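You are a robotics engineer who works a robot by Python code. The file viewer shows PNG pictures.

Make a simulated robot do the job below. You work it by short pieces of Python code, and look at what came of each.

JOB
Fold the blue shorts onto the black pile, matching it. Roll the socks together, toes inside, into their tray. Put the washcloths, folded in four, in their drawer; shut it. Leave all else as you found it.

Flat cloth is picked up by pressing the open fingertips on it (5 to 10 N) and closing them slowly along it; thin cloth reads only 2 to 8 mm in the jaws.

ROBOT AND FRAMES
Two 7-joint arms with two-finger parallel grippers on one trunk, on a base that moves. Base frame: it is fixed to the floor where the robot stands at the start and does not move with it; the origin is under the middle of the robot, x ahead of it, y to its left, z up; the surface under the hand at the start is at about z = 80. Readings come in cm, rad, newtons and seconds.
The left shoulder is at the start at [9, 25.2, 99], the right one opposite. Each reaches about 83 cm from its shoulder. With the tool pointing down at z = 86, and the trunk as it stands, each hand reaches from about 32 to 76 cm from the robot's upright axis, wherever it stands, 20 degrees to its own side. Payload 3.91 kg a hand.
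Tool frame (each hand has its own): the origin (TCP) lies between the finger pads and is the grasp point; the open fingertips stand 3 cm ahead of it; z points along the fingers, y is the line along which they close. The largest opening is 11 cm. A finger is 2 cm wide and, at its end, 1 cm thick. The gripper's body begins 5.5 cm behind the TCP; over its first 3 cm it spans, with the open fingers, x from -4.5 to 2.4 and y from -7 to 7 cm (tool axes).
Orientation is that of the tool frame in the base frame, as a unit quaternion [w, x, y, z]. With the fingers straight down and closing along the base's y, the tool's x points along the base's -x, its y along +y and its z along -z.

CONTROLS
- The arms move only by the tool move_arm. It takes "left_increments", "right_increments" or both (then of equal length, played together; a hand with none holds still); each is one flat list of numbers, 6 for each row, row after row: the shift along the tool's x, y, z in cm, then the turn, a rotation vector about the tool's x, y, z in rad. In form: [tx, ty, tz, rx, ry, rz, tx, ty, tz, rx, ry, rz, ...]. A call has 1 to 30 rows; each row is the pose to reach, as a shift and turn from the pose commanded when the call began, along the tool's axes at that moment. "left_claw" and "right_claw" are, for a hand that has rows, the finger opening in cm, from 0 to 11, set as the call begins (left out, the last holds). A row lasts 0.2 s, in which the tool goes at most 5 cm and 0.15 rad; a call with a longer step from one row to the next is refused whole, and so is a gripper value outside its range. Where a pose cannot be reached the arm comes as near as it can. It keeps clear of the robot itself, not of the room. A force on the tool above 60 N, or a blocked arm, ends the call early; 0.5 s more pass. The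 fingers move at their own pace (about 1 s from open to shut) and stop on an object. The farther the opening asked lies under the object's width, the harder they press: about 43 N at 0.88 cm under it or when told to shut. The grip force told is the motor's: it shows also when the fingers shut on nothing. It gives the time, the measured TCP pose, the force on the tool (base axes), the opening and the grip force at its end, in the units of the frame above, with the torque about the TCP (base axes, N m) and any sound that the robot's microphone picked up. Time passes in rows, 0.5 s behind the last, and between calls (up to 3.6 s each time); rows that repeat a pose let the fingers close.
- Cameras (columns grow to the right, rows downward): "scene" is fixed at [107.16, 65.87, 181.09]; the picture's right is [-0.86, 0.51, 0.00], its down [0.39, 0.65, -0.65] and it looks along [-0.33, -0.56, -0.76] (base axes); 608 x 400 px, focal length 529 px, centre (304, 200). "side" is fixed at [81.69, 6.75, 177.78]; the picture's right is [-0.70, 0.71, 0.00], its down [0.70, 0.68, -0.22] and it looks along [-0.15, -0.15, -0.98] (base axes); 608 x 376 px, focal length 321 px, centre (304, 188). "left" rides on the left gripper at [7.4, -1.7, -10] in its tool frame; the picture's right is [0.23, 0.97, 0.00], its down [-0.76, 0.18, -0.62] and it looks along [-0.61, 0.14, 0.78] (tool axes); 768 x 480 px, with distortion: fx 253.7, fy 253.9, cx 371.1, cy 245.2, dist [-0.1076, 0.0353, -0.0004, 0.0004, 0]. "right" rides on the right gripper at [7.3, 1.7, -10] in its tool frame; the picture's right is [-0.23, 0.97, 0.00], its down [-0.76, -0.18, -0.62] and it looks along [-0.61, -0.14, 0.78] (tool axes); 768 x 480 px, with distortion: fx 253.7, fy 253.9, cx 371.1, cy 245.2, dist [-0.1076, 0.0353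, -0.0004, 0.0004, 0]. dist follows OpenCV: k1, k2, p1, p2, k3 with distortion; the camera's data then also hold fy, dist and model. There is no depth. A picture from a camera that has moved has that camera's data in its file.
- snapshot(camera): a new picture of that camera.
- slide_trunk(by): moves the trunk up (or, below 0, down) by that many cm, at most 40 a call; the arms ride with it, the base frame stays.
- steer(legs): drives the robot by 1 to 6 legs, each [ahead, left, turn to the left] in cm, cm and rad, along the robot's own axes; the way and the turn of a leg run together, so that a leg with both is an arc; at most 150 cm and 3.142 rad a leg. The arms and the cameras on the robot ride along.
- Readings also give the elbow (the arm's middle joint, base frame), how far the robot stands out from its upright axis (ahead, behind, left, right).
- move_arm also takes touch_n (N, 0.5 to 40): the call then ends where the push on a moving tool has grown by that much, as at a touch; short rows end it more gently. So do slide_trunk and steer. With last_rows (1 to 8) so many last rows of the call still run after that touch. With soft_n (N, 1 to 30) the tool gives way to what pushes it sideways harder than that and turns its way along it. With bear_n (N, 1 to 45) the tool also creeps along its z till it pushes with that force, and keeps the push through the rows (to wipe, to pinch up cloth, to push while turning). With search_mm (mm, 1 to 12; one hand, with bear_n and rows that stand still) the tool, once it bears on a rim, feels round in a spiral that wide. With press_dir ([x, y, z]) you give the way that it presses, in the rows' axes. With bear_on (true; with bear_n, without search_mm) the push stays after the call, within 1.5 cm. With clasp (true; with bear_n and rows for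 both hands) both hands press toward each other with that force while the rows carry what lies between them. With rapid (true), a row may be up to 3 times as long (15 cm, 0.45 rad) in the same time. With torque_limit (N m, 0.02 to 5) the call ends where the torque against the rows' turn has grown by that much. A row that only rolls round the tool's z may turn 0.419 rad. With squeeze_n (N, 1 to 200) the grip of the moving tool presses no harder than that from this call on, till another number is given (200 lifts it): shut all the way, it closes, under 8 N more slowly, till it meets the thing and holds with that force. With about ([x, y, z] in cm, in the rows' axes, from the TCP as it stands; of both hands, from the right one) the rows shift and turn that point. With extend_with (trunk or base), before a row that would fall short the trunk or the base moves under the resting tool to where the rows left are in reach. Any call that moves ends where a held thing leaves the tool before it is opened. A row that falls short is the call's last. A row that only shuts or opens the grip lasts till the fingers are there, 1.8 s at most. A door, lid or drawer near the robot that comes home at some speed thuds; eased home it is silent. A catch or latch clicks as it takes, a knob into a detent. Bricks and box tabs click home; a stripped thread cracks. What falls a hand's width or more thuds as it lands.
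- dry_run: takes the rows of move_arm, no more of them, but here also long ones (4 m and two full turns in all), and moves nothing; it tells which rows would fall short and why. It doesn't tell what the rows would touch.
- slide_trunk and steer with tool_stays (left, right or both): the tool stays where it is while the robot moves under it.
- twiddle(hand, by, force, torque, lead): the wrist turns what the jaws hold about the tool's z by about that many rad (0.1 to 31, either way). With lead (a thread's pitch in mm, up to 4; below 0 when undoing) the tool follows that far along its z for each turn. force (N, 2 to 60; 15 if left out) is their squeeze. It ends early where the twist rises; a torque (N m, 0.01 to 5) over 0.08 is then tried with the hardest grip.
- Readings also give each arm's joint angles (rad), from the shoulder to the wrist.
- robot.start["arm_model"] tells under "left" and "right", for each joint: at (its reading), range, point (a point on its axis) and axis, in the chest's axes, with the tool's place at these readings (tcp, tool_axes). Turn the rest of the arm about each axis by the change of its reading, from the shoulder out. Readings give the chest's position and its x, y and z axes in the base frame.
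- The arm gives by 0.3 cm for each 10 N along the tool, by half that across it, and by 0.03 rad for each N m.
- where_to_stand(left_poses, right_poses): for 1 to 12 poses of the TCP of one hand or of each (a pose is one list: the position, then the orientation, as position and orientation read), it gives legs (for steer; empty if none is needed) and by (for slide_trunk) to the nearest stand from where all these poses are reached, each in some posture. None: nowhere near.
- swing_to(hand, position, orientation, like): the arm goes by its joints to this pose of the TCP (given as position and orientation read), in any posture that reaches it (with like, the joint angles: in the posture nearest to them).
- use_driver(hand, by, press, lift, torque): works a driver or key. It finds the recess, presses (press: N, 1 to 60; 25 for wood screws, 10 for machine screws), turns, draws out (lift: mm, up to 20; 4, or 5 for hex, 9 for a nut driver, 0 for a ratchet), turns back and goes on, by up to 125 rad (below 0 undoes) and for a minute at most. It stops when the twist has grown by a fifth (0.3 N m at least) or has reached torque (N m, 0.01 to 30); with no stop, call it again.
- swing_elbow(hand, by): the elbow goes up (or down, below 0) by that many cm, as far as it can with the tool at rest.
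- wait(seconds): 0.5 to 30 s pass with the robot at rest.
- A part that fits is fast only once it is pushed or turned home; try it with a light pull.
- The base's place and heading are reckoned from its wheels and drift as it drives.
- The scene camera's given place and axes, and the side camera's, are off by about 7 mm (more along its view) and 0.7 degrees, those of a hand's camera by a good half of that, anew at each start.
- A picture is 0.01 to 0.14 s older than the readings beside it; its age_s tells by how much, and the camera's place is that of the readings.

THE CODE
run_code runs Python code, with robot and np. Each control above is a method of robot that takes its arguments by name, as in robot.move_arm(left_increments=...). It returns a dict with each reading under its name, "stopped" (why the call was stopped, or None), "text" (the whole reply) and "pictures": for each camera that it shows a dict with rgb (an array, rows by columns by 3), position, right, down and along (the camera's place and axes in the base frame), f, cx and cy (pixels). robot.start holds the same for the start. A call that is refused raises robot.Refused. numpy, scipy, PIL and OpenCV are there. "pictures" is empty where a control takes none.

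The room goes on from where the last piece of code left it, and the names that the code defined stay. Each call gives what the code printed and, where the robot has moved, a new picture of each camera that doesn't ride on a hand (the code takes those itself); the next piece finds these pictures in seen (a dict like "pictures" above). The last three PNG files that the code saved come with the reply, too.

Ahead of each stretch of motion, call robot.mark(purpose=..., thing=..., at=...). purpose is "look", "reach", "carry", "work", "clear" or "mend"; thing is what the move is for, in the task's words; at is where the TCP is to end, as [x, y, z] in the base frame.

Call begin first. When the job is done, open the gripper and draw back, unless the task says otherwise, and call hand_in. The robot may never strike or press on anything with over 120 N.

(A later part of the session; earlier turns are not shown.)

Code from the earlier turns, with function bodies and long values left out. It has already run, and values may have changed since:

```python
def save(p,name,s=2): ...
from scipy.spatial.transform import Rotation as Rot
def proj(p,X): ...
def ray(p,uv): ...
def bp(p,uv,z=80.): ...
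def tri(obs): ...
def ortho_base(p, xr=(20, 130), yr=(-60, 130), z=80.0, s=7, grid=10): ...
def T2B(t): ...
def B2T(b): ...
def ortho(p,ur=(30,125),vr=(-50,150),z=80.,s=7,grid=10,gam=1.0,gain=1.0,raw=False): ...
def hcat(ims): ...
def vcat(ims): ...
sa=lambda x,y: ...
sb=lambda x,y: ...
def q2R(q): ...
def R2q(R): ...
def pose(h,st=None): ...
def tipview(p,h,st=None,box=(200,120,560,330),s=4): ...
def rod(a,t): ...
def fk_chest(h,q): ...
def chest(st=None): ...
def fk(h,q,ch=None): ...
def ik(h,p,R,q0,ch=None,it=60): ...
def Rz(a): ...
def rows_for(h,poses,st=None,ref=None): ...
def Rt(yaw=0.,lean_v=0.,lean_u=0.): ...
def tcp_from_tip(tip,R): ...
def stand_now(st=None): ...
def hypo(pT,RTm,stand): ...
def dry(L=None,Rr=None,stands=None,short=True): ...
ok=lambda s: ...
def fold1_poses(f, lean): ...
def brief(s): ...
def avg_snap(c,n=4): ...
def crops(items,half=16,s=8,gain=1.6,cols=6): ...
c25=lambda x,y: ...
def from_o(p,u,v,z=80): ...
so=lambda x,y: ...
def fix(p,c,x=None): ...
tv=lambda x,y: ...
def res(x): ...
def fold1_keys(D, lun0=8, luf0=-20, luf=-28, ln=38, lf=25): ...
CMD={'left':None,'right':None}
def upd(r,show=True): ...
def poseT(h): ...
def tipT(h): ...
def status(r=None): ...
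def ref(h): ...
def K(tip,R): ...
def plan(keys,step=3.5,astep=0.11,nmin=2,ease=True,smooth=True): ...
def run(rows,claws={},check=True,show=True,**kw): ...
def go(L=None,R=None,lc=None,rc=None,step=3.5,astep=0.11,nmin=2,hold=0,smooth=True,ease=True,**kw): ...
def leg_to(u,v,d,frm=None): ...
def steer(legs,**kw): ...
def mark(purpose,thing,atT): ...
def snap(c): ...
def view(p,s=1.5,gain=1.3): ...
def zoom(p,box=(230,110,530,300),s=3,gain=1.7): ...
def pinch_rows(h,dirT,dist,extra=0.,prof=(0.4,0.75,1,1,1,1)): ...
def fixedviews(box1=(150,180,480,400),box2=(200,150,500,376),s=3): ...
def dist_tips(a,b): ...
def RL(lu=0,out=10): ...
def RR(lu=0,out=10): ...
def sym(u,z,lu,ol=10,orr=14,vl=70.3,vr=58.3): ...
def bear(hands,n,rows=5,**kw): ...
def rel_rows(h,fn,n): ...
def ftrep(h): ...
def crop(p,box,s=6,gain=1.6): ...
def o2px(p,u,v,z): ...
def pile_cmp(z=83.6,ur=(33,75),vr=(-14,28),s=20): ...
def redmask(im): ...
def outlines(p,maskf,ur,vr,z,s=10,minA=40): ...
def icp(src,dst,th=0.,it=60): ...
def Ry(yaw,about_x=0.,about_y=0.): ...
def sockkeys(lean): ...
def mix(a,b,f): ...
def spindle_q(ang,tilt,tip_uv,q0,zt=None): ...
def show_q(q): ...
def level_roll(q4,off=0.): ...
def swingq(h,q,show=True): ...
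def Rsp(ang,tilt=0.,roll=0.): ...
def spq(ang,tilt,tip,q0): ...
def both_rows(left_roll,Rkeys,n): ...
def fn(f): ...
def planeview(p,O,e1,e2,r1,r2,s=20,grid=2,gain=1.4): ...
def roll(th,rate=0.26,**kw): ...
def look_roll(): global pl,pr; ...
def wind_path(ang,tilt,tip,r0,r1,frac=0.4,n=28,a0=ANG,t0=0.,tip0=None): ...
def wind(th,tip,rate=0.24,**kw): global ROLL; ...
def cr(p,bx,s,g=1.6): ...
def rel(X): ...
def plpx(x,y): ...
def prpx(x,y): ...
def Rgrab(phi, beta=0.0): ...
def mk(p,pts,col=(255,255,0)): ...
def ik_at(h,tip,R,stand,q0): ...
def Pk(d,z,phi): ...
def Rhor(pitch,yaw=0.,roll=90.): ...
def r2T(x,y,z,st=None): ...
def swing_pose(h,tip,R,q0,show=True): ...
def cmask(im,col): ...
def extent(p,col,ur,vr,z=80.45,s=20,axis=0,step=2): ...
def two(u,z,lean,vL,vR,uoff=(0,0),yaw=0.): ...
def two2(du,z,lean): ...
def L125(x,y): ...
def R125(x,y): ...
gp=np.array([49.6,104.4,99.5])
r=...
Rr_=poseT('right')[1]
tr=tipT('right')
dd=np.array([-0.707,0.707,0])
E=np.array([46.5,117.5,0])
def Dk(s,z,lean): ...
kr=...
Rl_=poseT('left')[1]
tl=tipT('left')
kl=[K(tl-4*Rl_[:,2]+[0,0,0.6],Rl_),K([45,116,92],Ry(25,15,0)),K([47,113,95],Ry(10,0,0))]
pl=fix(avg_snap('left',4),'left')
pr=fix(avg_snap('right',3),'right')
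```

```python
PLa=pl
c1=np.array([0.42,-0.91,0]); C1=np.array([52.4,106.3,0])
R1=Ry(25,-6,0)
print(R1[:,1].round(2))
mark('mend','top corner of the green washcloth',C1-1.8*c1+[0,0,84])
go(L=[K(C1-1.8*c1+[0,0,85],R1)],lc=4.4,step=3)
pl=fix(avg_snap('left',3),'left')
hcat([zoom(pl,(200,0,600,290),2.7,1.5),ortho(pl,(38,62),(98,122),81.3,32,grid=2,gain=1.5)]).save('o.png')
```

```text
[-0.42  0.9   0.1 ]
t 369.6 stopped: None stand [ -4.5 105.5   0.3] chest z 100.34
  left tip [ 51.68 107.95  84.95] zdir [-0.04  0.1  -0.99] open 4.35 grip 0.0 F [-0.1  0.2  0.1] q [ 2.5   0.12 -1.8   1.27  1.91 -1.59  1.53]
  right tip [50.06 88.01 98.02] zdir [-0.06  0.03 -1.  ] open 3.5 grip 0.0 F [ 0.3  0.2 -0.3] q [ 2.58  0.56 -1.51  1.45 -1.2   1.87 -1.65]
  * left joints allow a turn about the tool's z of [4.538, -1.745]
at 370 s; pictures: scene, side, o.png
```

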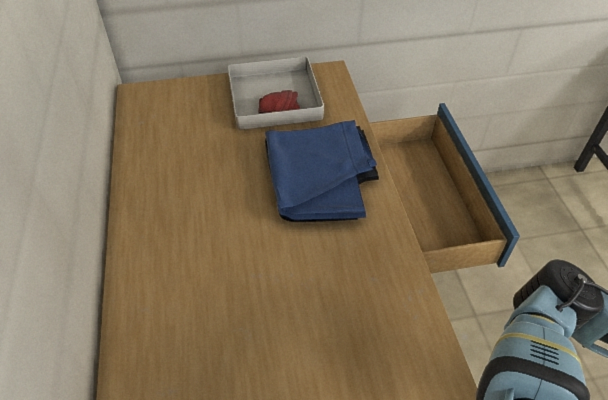

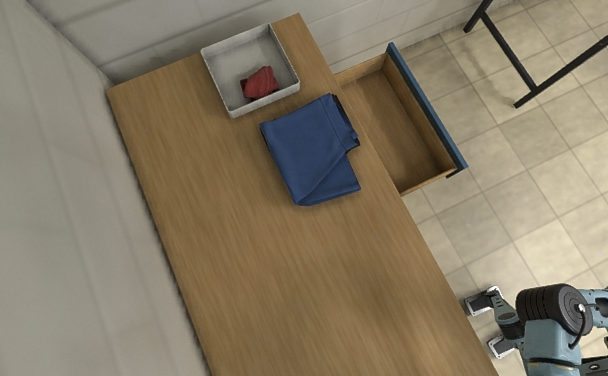

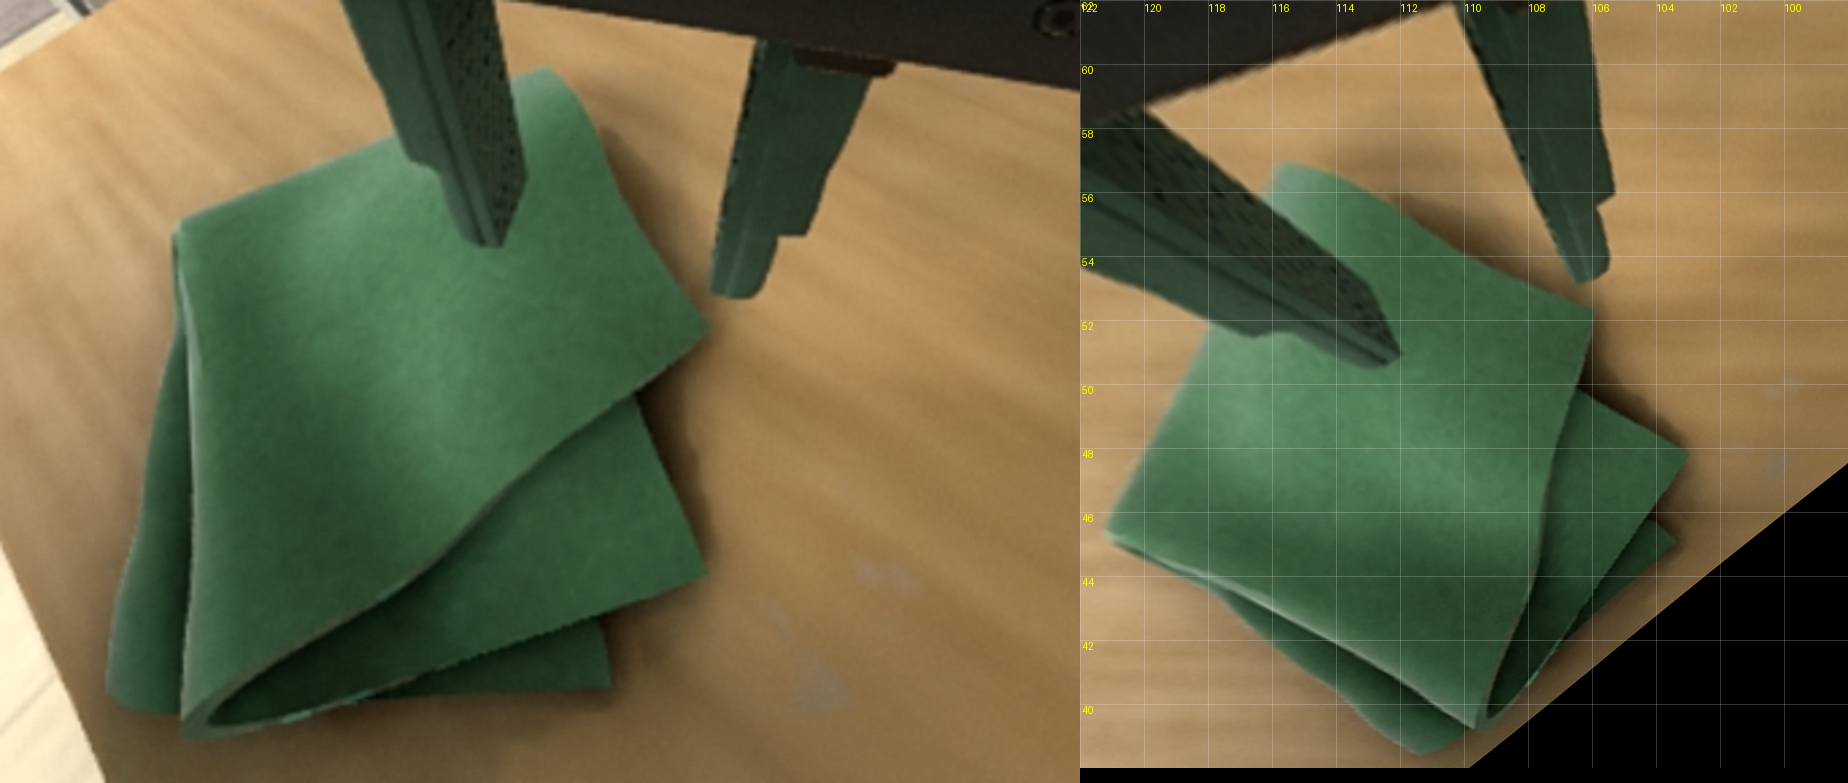

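```python
def zpx(box,s,X,Y): return (box[2]-X/s-0.5,box[3]-Y/s-0.5)
bA=(250,0,600,260); bB=(200,0,600,290)
for nm,pa,pb in (('c1',(911,297),(709,328)),('c2',(965,460),(708,575)),('c3',(934,543),(612,686)),('apex',(478,318),(180,228)),('ear',(716,653),(195,732))):
    X,e=tri([(PLa,zpx(bA,3,*pa)),(pl,zpx(bB,2.7,*pb))]); print(nm,B2T(X).round(2),e)
```

```text
c1 [ 52.7  106.2   80.45] [array([ 0.1, -0.9]), array([-0.4,  1.3])]
c2 [ 47.96 103.07  80.23] [array([-0.3, -0.9]), array([-0. ,  1.6])]
c3 [ 45.13 103.49  80.38] [array([-0.5, -1.1]), array([0. , 2.2])]
apex [ 45.38 119.87  82.25] [array([ 0. , -0.1]), array([-0.1,  0.1])]
ear [ 39.89 108.87  82.43] [array([-0.3, -1.2]), array([-0.7,  2.3])]
at 370 s; pictures: none, as the robot has not moved
```

```python
C1=np.array([52.7,106.2,0]); c1=np.array([0.47,-0.88,0]); R1=Ry(28,-8,0)
go(L=[K(C1-1.9*c1+[0,0,81.6],R1)],step=1.5,show=False)
bear(['left'],6,7); ftrep('left')
pl=snap('left'); I1=zoom(pl,(230,50,490,250),3.5,1.5)
I1.save('h.png')
```

```text
t 372.9 stopped: None stand [ -4.6 105.5   0.3] chest z 100.34
  left tip [ 51.73 107.95  80.9 ] zdir [-0.06  0.12 -0.99] open 4.37 grip 0.3 F [0.1 0.  4.3] q [ 2.44  0.09 -1.83  1.25  1.87 -1.57  1.59]
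  right tip [50.03 88.   98.02] zdir [-0.06  0.03 -1.  ] open 3.5 grip 0.0 F [ 0.3  0.2 -0.3] q [ 2.58  0.56 -1.51  1.45 -1.2   1.87 -1.65]
  * left_mean force [-0.02, 0.36, 2.75]
  * right_mean force [0.34, 0.08, -0.33]
  * left joints allow a turn about the tool's z of [4.538, -1.745]
left tool F [-0.1  0.6 -4.3] tool M [-0.119 -0.018  0.008] y of contact (cm) 2.38
at 373 s; pictures: scene, side, h.png
```

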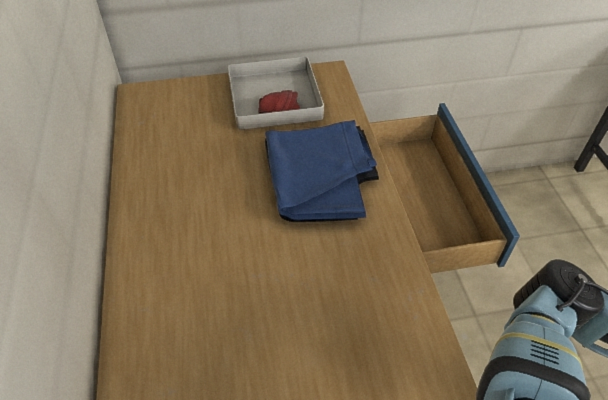

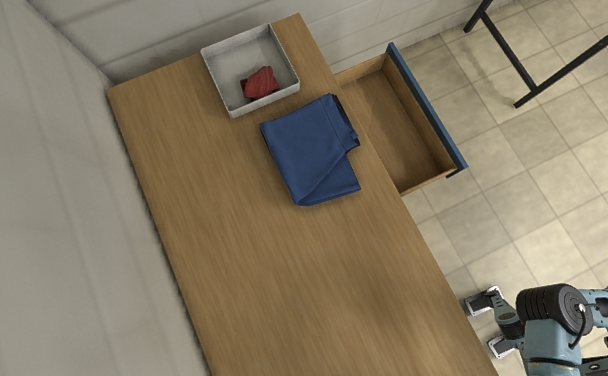

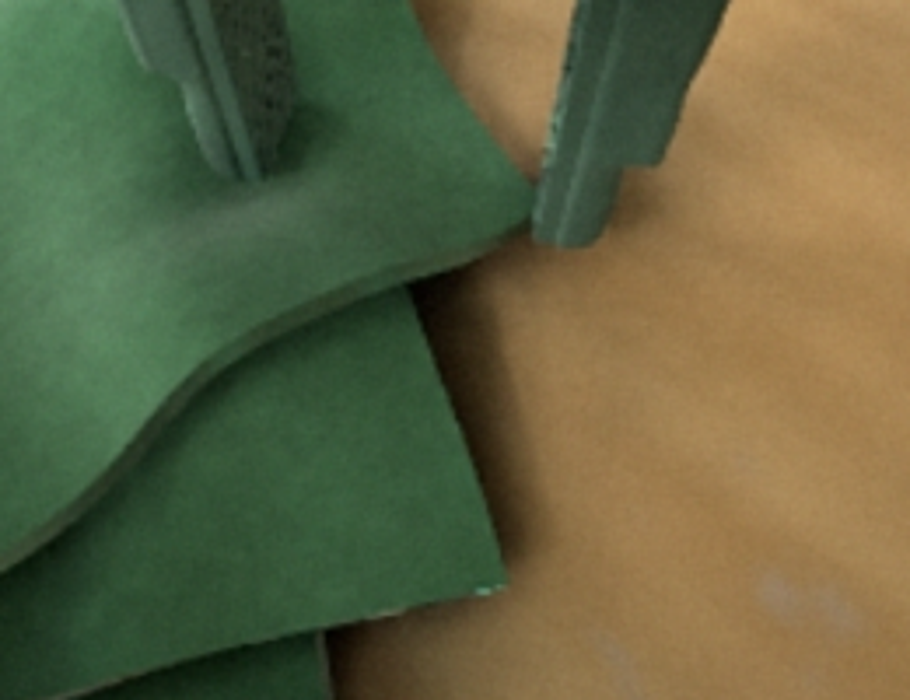

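```python
import inspect
status()
pl=snap('left'); pr=snap('right')
from PIL import Image
Image.fromarray(view(pl,1.5,1.0) if False else pl['rgb']).save('l.png'); Image.fromarray(pr['rgb']).save('r.png')
```

```text
t 372.9 stopped: None stand [ -4.6 105.5   0.3] chest z 100.34
  left tip [ 51.73 107.95  80.9 ] zdir [-0.06  0.12 -0.99] open 4.37 grip 0.3 F [0.1 0.  4.3] q [ 2.44  0.09 -1.83  1.25  1.87 -1.57  1.59]
  right tip [50.03 88.   98.02] zdir [-0.06  0.03 -1.  ] open 3.5 grip 0.0 F [ 0.3  0.2 -0.3] q [ 2.58  0.56 -1.51  1.45 -1.2   1.87 -1.65]
at 373 s; pictures: l.png, r.png
```

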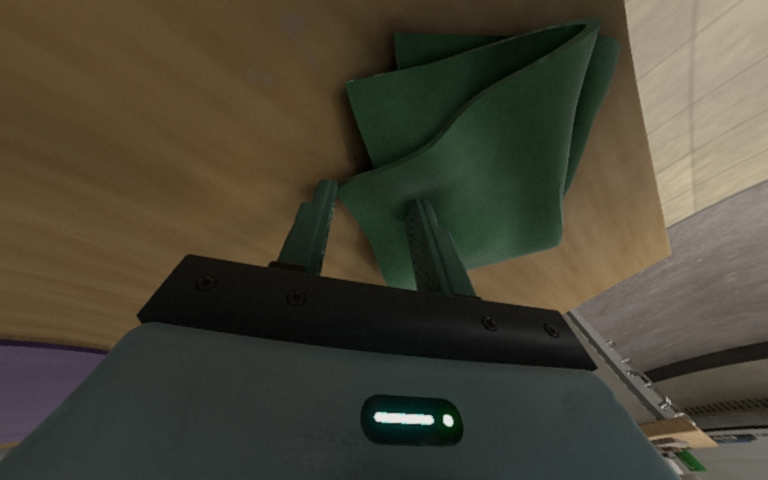

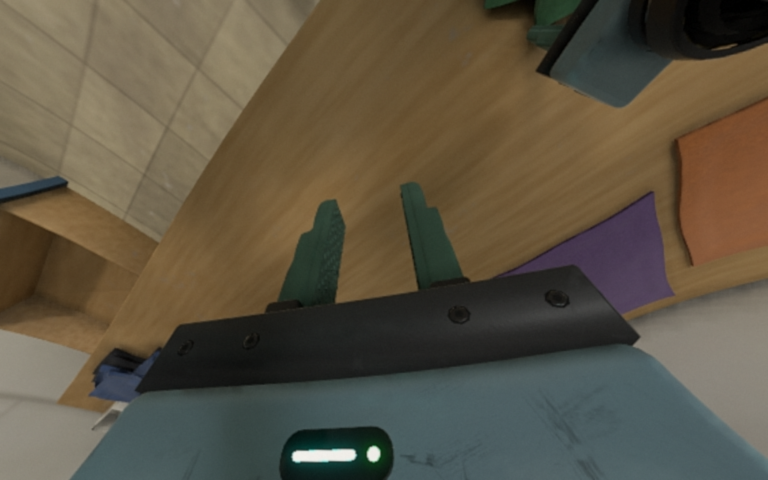

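```python
pl=avg_snap('left') if False else pl
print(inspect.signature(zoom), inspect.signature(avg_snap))
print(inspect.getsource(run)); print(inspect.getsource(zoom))
z=zoom(pl,(280,0,640,300),3,1.8); z.save('z.png')
ortho(pl,(34,62),(96,126),80.6,30,5,gain=1.7).save('o.png')
```

```text
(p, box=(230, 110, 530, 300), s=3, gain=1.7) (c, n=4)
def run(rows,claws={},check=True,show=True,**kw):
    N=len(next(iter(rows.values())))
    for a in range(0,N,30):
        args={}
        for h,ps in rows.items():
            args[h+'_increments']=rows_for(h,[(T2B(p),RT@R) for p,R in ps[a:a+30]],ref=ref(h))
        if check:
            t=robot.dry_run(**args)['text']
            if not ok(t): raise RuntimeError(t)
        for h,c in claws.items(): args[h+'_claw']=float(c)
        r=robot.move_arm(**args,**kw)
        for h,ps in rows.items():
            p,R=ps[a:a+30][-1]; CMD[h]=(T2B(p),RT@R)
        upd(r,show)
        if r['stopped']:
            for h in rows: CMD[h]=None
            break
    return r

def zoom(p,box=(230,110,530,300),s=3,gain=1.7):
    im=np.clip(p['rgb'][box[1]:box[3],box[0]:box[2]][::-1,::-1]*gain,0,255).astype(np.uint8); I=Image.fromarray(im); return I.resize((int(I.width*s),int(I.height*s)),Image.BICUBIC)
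at 373 s; pictures: z.png, o.png
```

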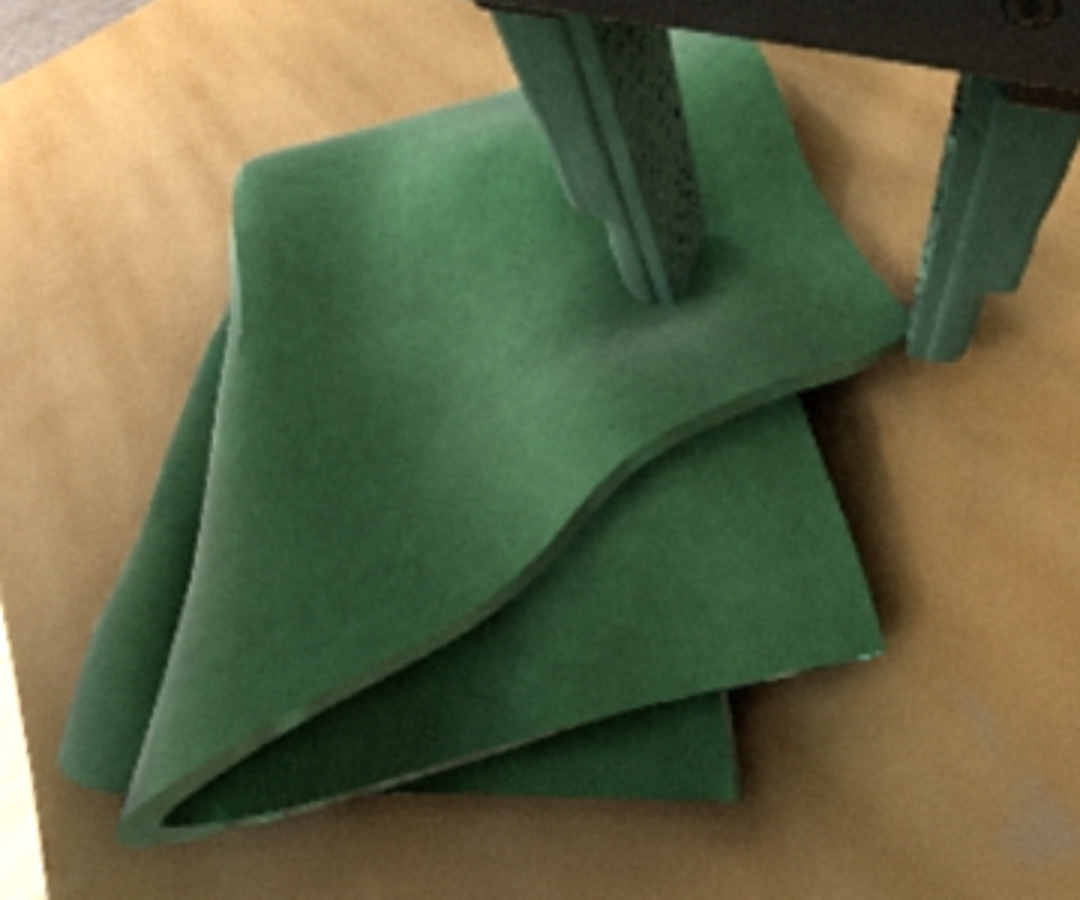

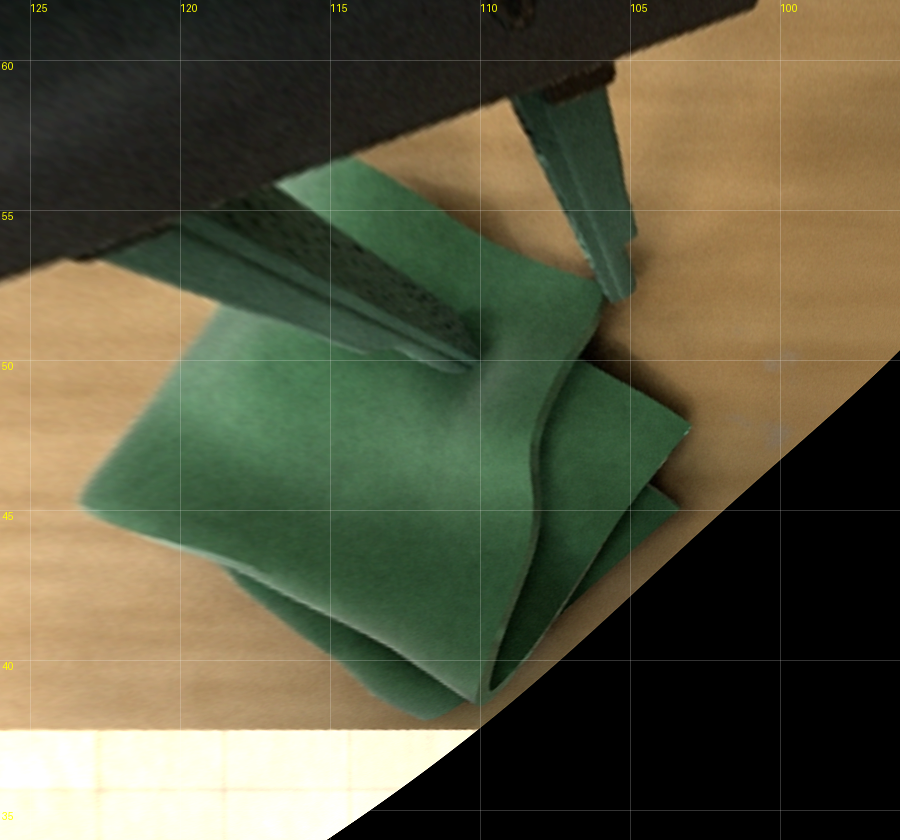

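```python
t0=tipT('left'); p0,R0=poseT('left')
mark('mend','green washcloth',p0)
inner=t0+R0[:,1]*2.4
def fn(f):
    R=Ry(28,-8-4*f,0); return (inner-R[:,1]*2.4,R)
rows=rel_rows('left',fn,[0.5,1,1,1])
r=robot.move_arm(left_increments=rows,bear_n=6); CMD['left']=None; upd(r)
r=robot.move_arm(left_increments=[0.]*6*10,left_claw=0.,bear_n=6,squeeze_n=14); CMD['left']=None; upd(r)
pl=snap('left'); zoom(pl,(280,0,640,300),3,1.8).save('z.png')
```

```text
Traceback (most recent call last):
  File "code148", line 7, in <module>
    r=robot.move_arm(left_increments=rows,bear_n=6); CMD['left']=None; upd(r)
Refused: row 1 steps farther than a row can; nothing moved
at 373 s; pictures: scene, side
```

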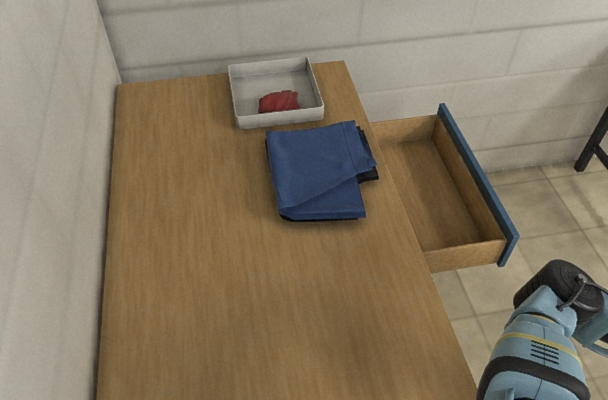

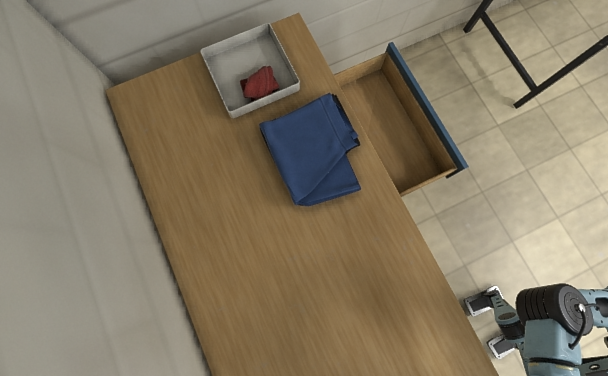

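```python
print(np.round(np.reshape(rows,(-1,6)),3)); print(R0.round(3)); print(Ry(28,-8,0).round(3))
```

```text
[[-1.311 -0.16   0.453 -0.172  0.025 -0.488]
 [-1.311 -0.247  0.544 -0.206  0.017 -0.489]
 [-1.311 -0.247  0.544 -0.206  0.017 -0.489]
 [-1.311 -0.247  0.544 -0.206  0.017 -0.489]]
[[-0.882 -0.467 -0.064]
 [-0.472  0.873  0.124]
 [-0.002  0.14  -0.99 ]]
[[-0.559 -0.809 -0.179]
 [-0.826  0.527  0.2  ]
 [-0.067  0.26  -0.963]]
at 373 s; pictures: none, as the robot has not moved
```

```python
R0=np.diag([-1.,1.,-1.])
import types,dis
used=set()
for n_,f_ in list(globals().items()):
    if isinstance(f_,types.FunctionType) and f_.__globals__ is globals():
        def walk(c):
            for i in dis.get_instructions(c):
                if i.opname=='LOAD_GLOBAL': used.add(i.argval)
            for k in c.co_consts:
                if isinstance(k,types.CodeType): walk(k)
        walk(f_.__code__)
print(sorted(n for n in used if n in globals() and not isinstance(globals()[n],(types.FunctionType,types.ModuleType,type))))
_p,_R=poseT('left'); print(Rot.from_matrix(_R.T@Ry(28,-8,0)).magnitude())
rows=rel_rows('left',fn,[0.5,1,1,1]); print(np.round(np.reshape(rows,(-1,6)),3))
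assert np.abs(rows).max()<0.6
r=robot.move_arm(left_increments=rows,bear_n=6); CMD['left']=None; upd(r)
r=robot.move_arm(left_increments=[0.]*6*10,left_claw=0.,bear_n=6,squeeze_n=14); CMD['left']=None; upd(r)
pl=snap('left'); zoom(pl,(280,0,640,300),3,1.8).save('z.png')
```

```text
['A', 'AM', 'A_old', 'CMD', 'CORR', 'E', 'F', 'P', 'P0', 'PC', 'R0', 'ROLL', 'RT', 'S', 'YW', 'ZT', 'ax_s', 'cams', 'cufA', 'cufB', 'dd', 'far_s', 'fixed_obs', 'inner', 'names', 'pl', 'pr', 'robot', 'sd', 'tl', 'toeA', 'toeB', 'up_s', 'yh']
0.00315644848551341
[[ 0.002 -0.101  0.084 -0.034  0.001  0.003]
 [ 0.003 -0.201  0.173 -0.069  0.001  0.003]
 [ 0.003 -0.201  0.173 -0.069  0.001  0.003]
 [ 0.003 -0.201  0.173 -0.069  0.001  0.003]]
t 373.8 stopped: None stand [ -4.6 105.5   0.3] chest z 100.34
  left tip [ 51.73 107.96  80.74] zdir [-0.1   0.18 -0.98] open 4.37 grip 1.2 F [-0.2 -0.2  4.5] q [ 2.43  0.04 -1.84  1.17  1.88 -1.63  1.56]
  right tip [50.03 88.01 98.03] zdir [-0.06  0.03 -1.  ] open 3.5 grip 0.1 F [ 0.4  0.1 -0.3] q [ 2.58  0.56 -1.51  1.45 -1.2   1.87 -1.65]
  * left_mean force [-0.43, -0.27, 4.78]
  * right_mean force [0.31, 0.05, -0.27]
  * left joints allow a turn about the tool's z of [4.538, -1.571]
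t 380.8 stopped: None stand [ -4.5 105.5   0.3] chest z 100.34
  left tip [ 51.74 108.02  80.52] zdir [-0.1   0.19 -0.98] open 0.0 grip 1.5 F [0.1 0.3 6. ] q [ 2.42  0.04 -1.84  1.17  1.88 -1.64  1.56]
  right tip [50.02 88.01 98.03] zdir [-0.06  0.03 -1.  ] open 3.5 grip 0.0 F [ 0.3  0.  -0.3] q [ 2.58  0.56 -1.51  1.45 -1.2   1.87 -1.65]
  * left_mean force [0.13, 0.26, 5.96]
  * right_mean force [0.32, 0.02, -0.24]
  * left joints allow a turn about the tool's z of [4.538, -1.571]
at 381 s; pictures: scene, side, z.png
```

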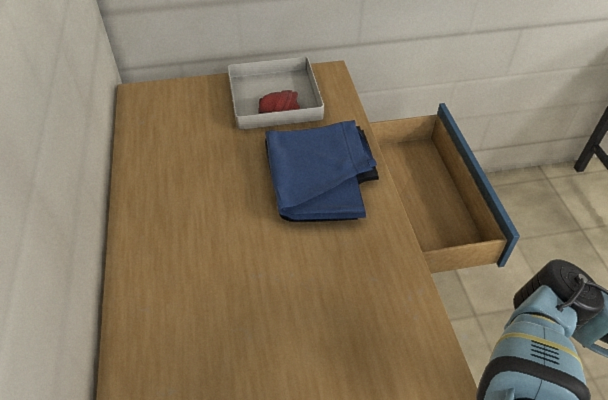

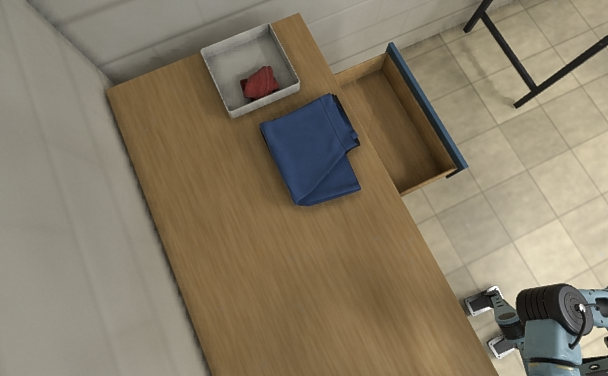

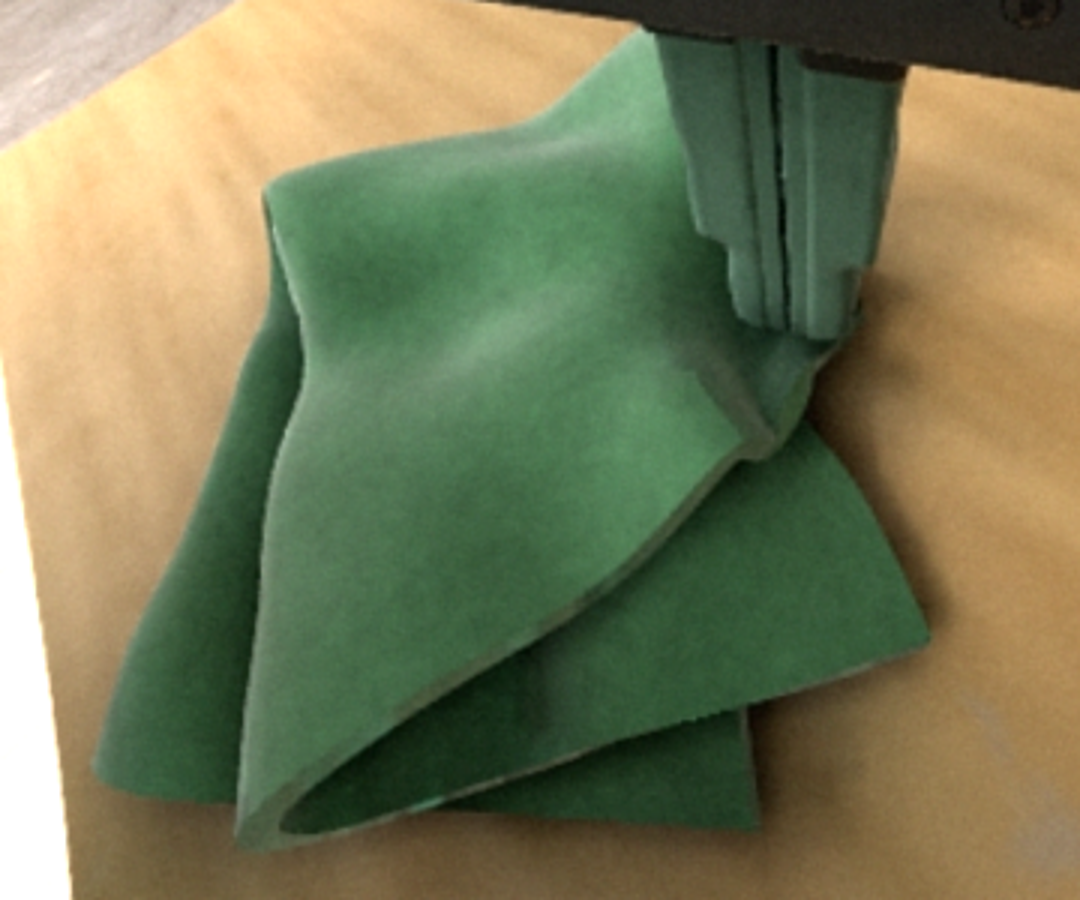

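```python
pr=snap('right')
ortho(pl,(40,62),(98,120),80.6,40,2,gain=1.7).save('o.png')
zoom(pr,(440,0,700,120),4,1.8).save('z.png')
ftrep('left')
```

```text
left tool F [-0.2  1.4 -5.8] tool M [-0.044  0.026 -0.005] y of contact (cm) 0.01
at 381 s; pictures: o.png, z.png
```

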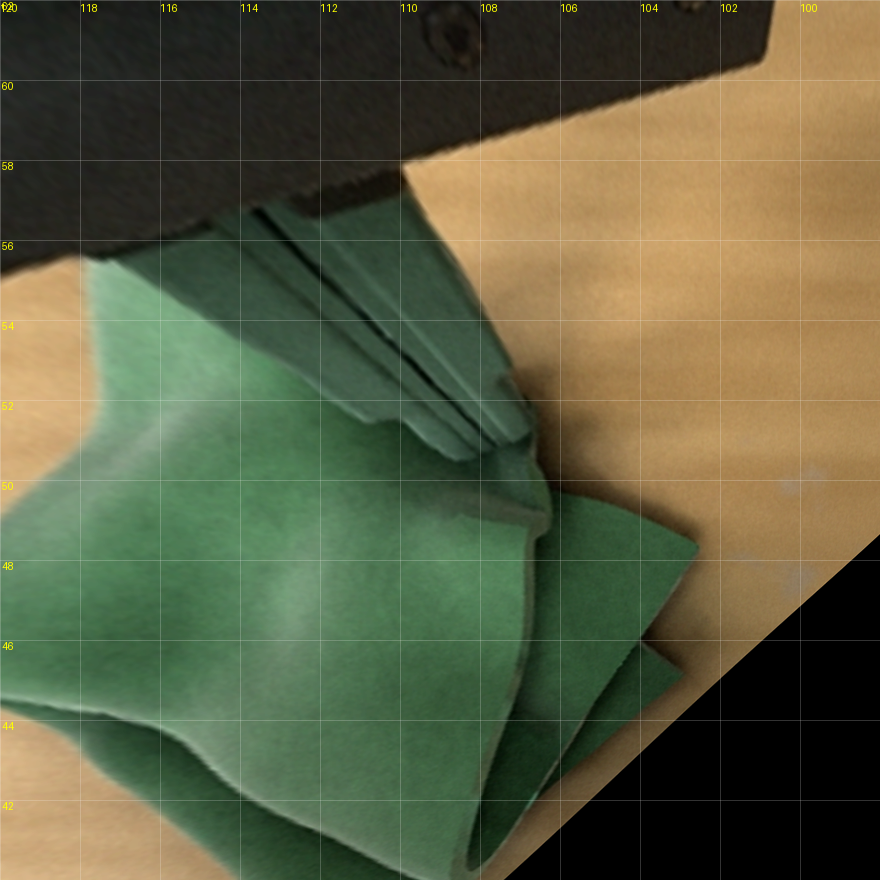

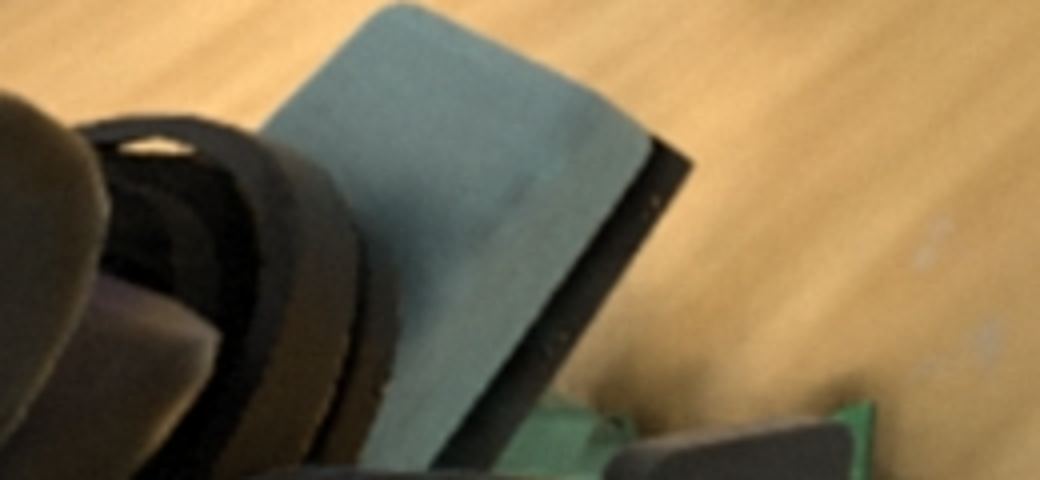

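```python
mark('mend','green washcloth',(50.6,110.2,85.6))
r=go(L=[K((51.6,108.3,82.0),Ry(28,-8,0)),K((50.8,109.8,82.8),Ry(28,-2,0))],step=1.2,nmin=4)
r=go(L=[K((50.6,110.2,82.6),Ry(28,0,0))],lc=3.4,nmin=3,squeeze_n=200,show=False)
pl=snap('left'); zoom(pl,(280,0,640,300),3,1.8).save('z.png'); ortho(pl,(40,62),(98,120),80.8,40,2,gain=1.7).save('o.png')
```

```text
t 382.3 stopped: None stand [ -4.6 105.5   0.3] chest z 100.34
  left tip [ 50.79 109.9   82.48] zdir [-0.01  0.03 -1.  ] open 0.0 grip 0.0 F [-0.3 -0.1  0. ] q [ 2.46  0.25 -1.78  1.45  1.84 -1.49  1.65]
  right tip [50.06 88.02 98.02] zdir [-0.06  0.03 -1.  ] open 3.5 grip 0.1 F [ 0.3  0.4 -0.1] q [ 2.58  0.56 -1.51  1.45 -1.2   1.87 -1.65]
  * left joints allow a turn about the tool's z of [4.538, -1.396]
at 383 s; pictures: scene, side, z.png, o.png
```

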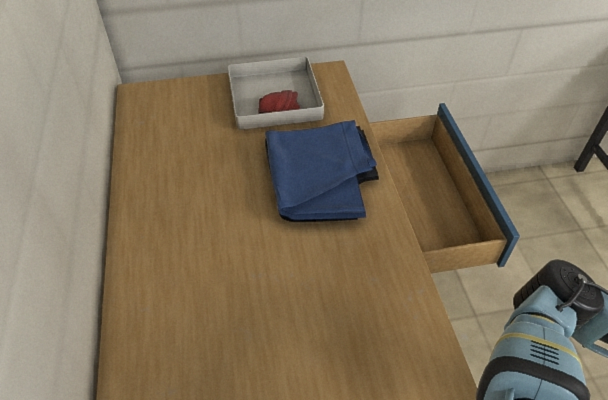

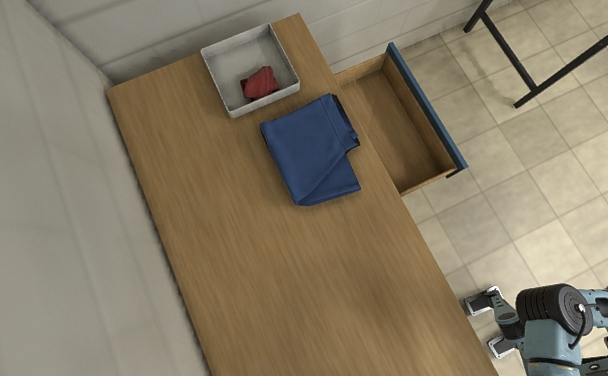

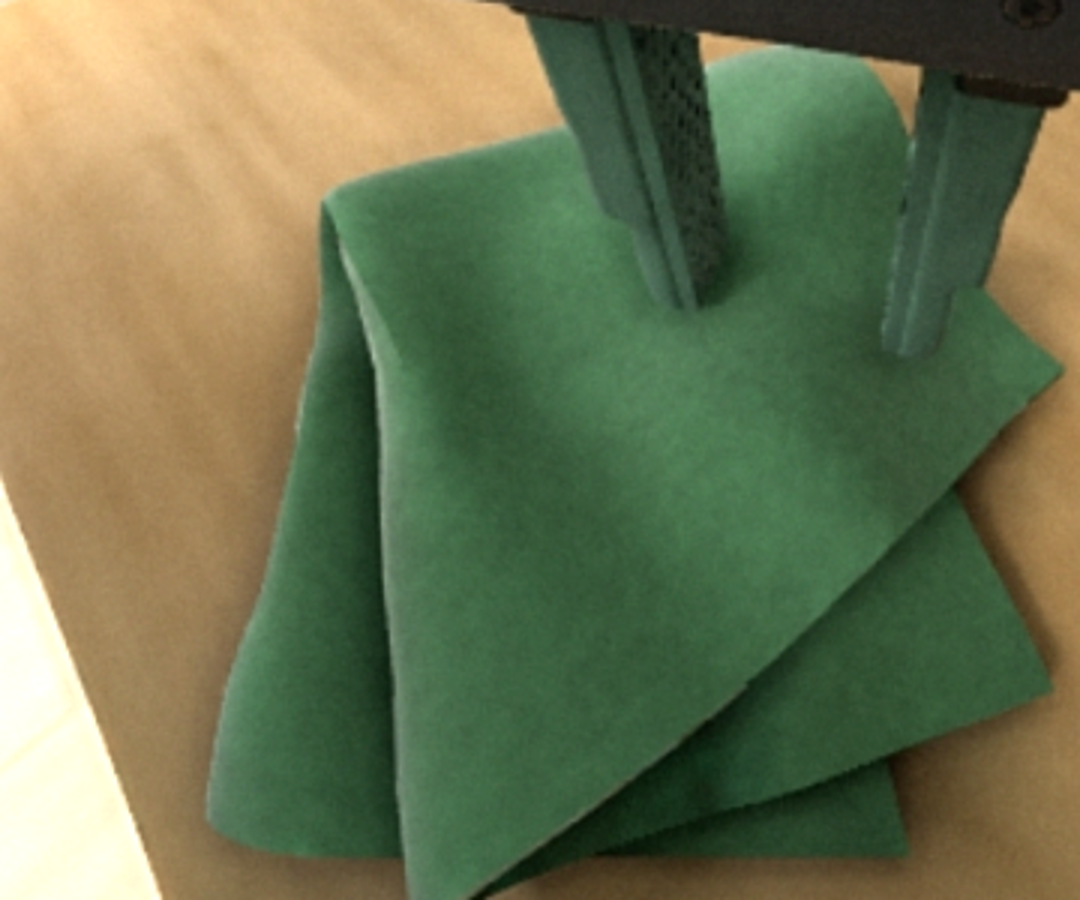

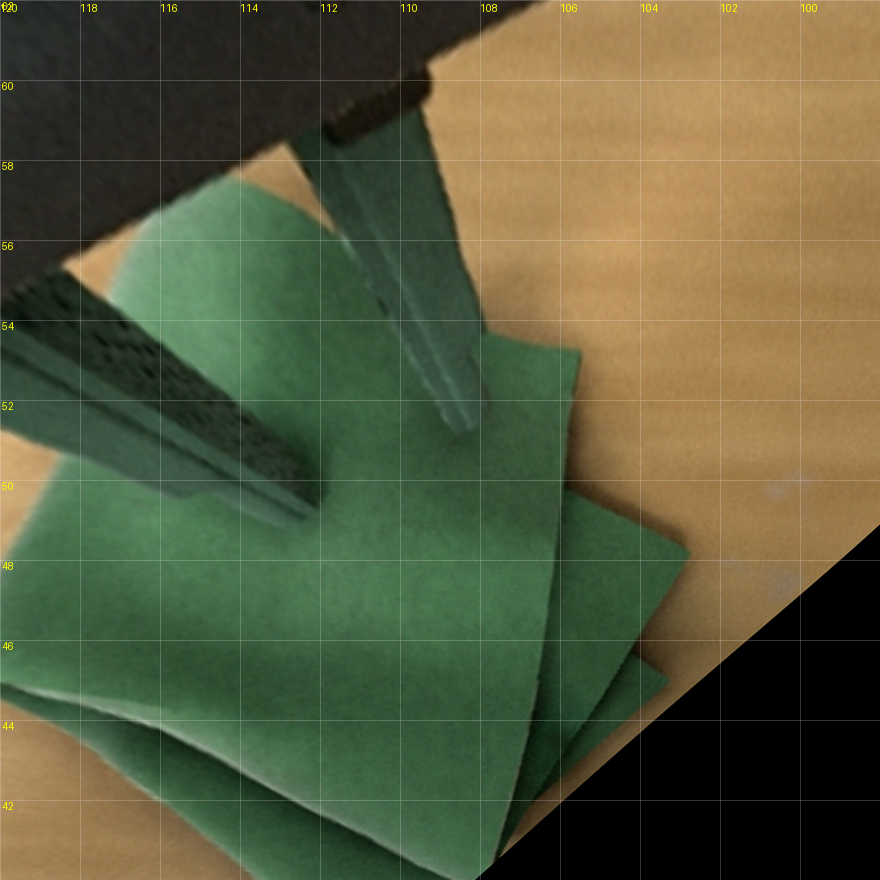

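```python
mark('mend','green washcloth',(50.2,109.3,83.7))
r=go(L=[K((50.3,109.4,82.6),Ry(-25,0,0)),K((50.2,109.3,81.5),Ry(-33,0,0))],lc=3.2,step=1.2,astep=0.14,show=False)
r=bear(['left'],7,6); ftrep('left')
pl=snap('left'); zoom(pl,(240,20,600,320),3,1.8).save('z.png'); ortho(pl,(40,62),(98,120),80.8,40,2,gain=1.7).save('o.png')
```

```text
t 387.3 stopped: None stand [ -4.6 105.5   0.3] chest z 100.44
  left tip [ 50.15 109.33  81.32] zdir [ 0. -0. -1.] open 3.08 grip 0.0 F [-0.7  0.7  6.6] q [ 2.4   0.27 -1.72  1.5   1.76 -1.49  0.62]
  right tip [50.02 88.01 98.03] zdir [-0.06  0.03 -1.  ] open 3.5 grip 0.0 F [0.5 0.1 0. ] q [ 2.57  0.56 -1.51  1.45 -1.2   1.87 -1.65]
  * left_mean force [-0.4, 0.89, 6.11]
  * right_mean force [0.44, -0.08, -0.04]
  * left joints allow a turn about the tool's z of [3.491, -2.443]
left tool F [ 0.9  0.2 -6.6] tool M [-0.046  0.028 -0.05 ] y of contact (cm) 0.6
at 387 s; pictures: scene, side, z.png, o.png
```

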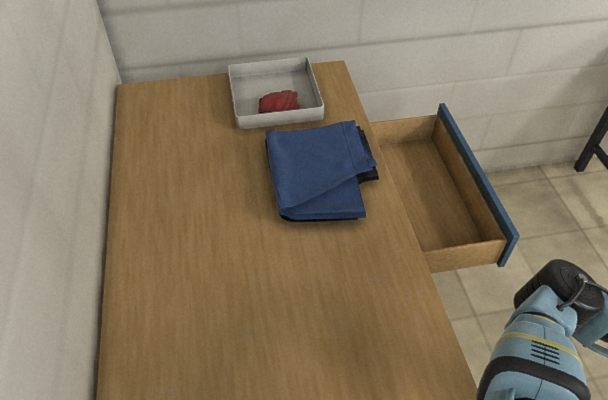

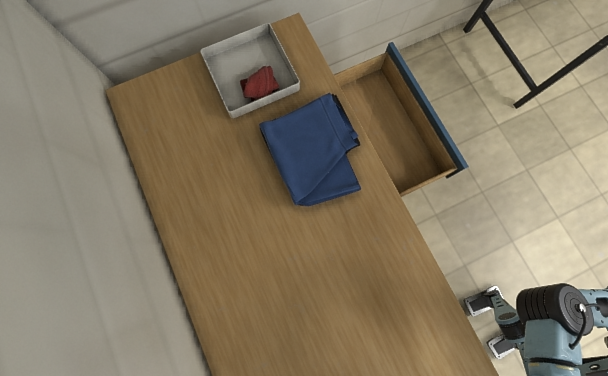

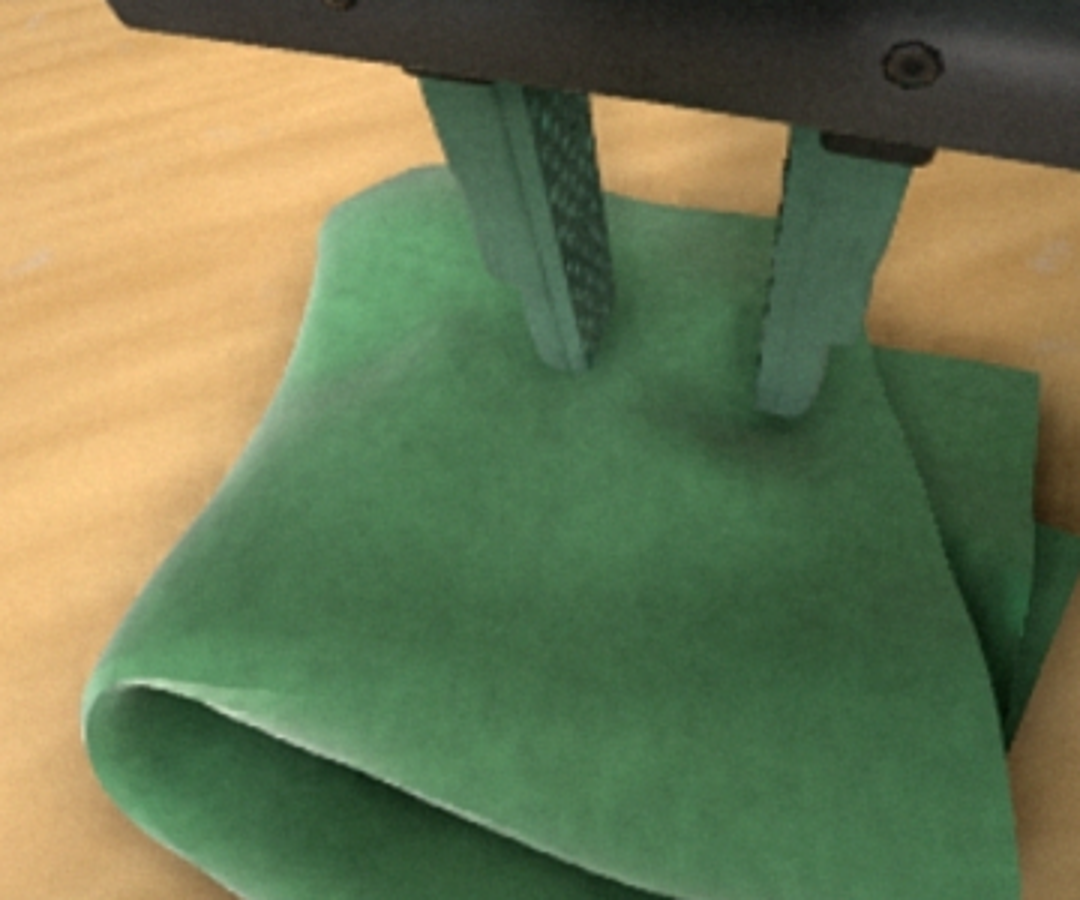

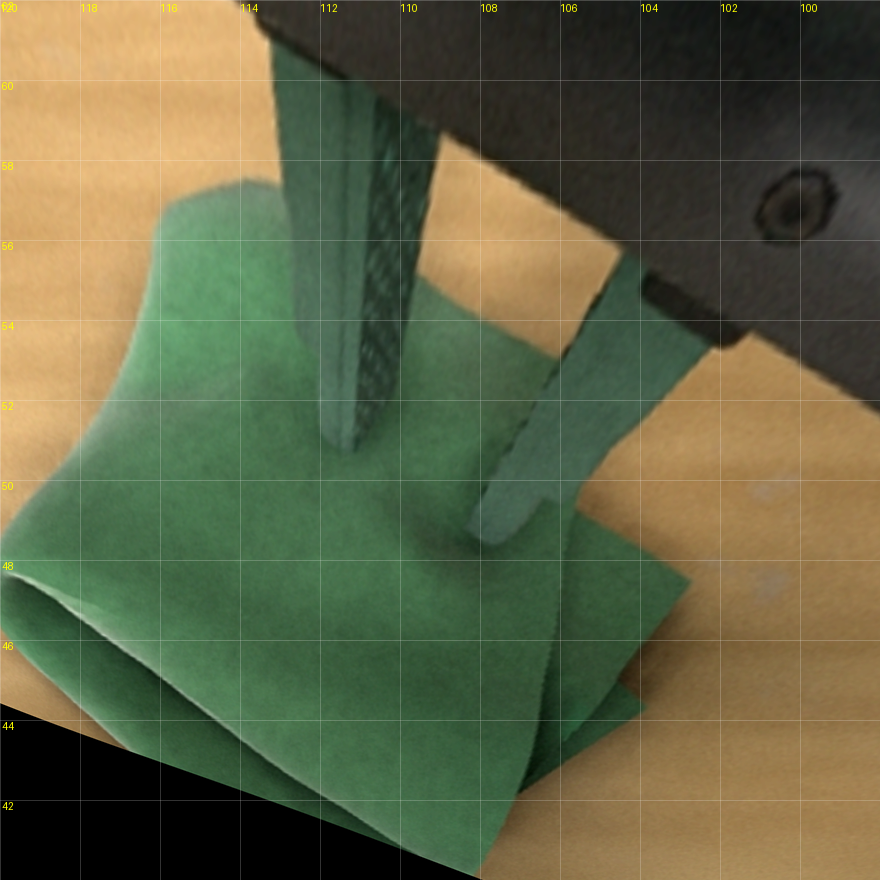

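```python
r=robot.move_arm(left_increments=[0.]*6*12,left_claw=0.,bear_n=7,squeeze_n=12); CMD['left']=None; upd(r)
pl=snap('left'); zoom(pl,(240,20,600,320),3,1.8).save('z.png')
```

```text
t 391.9 stopped: None stand [ -4.5 105.5   0.3] chest z 100.44
  left tip [ 50.19 109.28  81.28] zdir [ 0.01 -0.01 -1.  ] open 0.59 grip 11.5 F [-0.2  0.7  6.8] q [ 2.39  0.27 -1.71  1.5   1.76 -1.49  0.62]
  right tip [50.02 88.01 98.04] zdir [-0.06  0.03 -1.  ] open 3.5 grip 0.0 F [0.4 0.1 0. ] q [ 2.57  0.56 -1.51  1.45 -1.2   1.87 -1.65]
  * left_mean force [-0.13, 0.55, 6.81]
  * right_mean force [0.44, -0.07, -0.04]
  * left joints allow a turn about the tool's z of [3.491, -2.443]
at 392 s; pictures: scene, side, z.png
```

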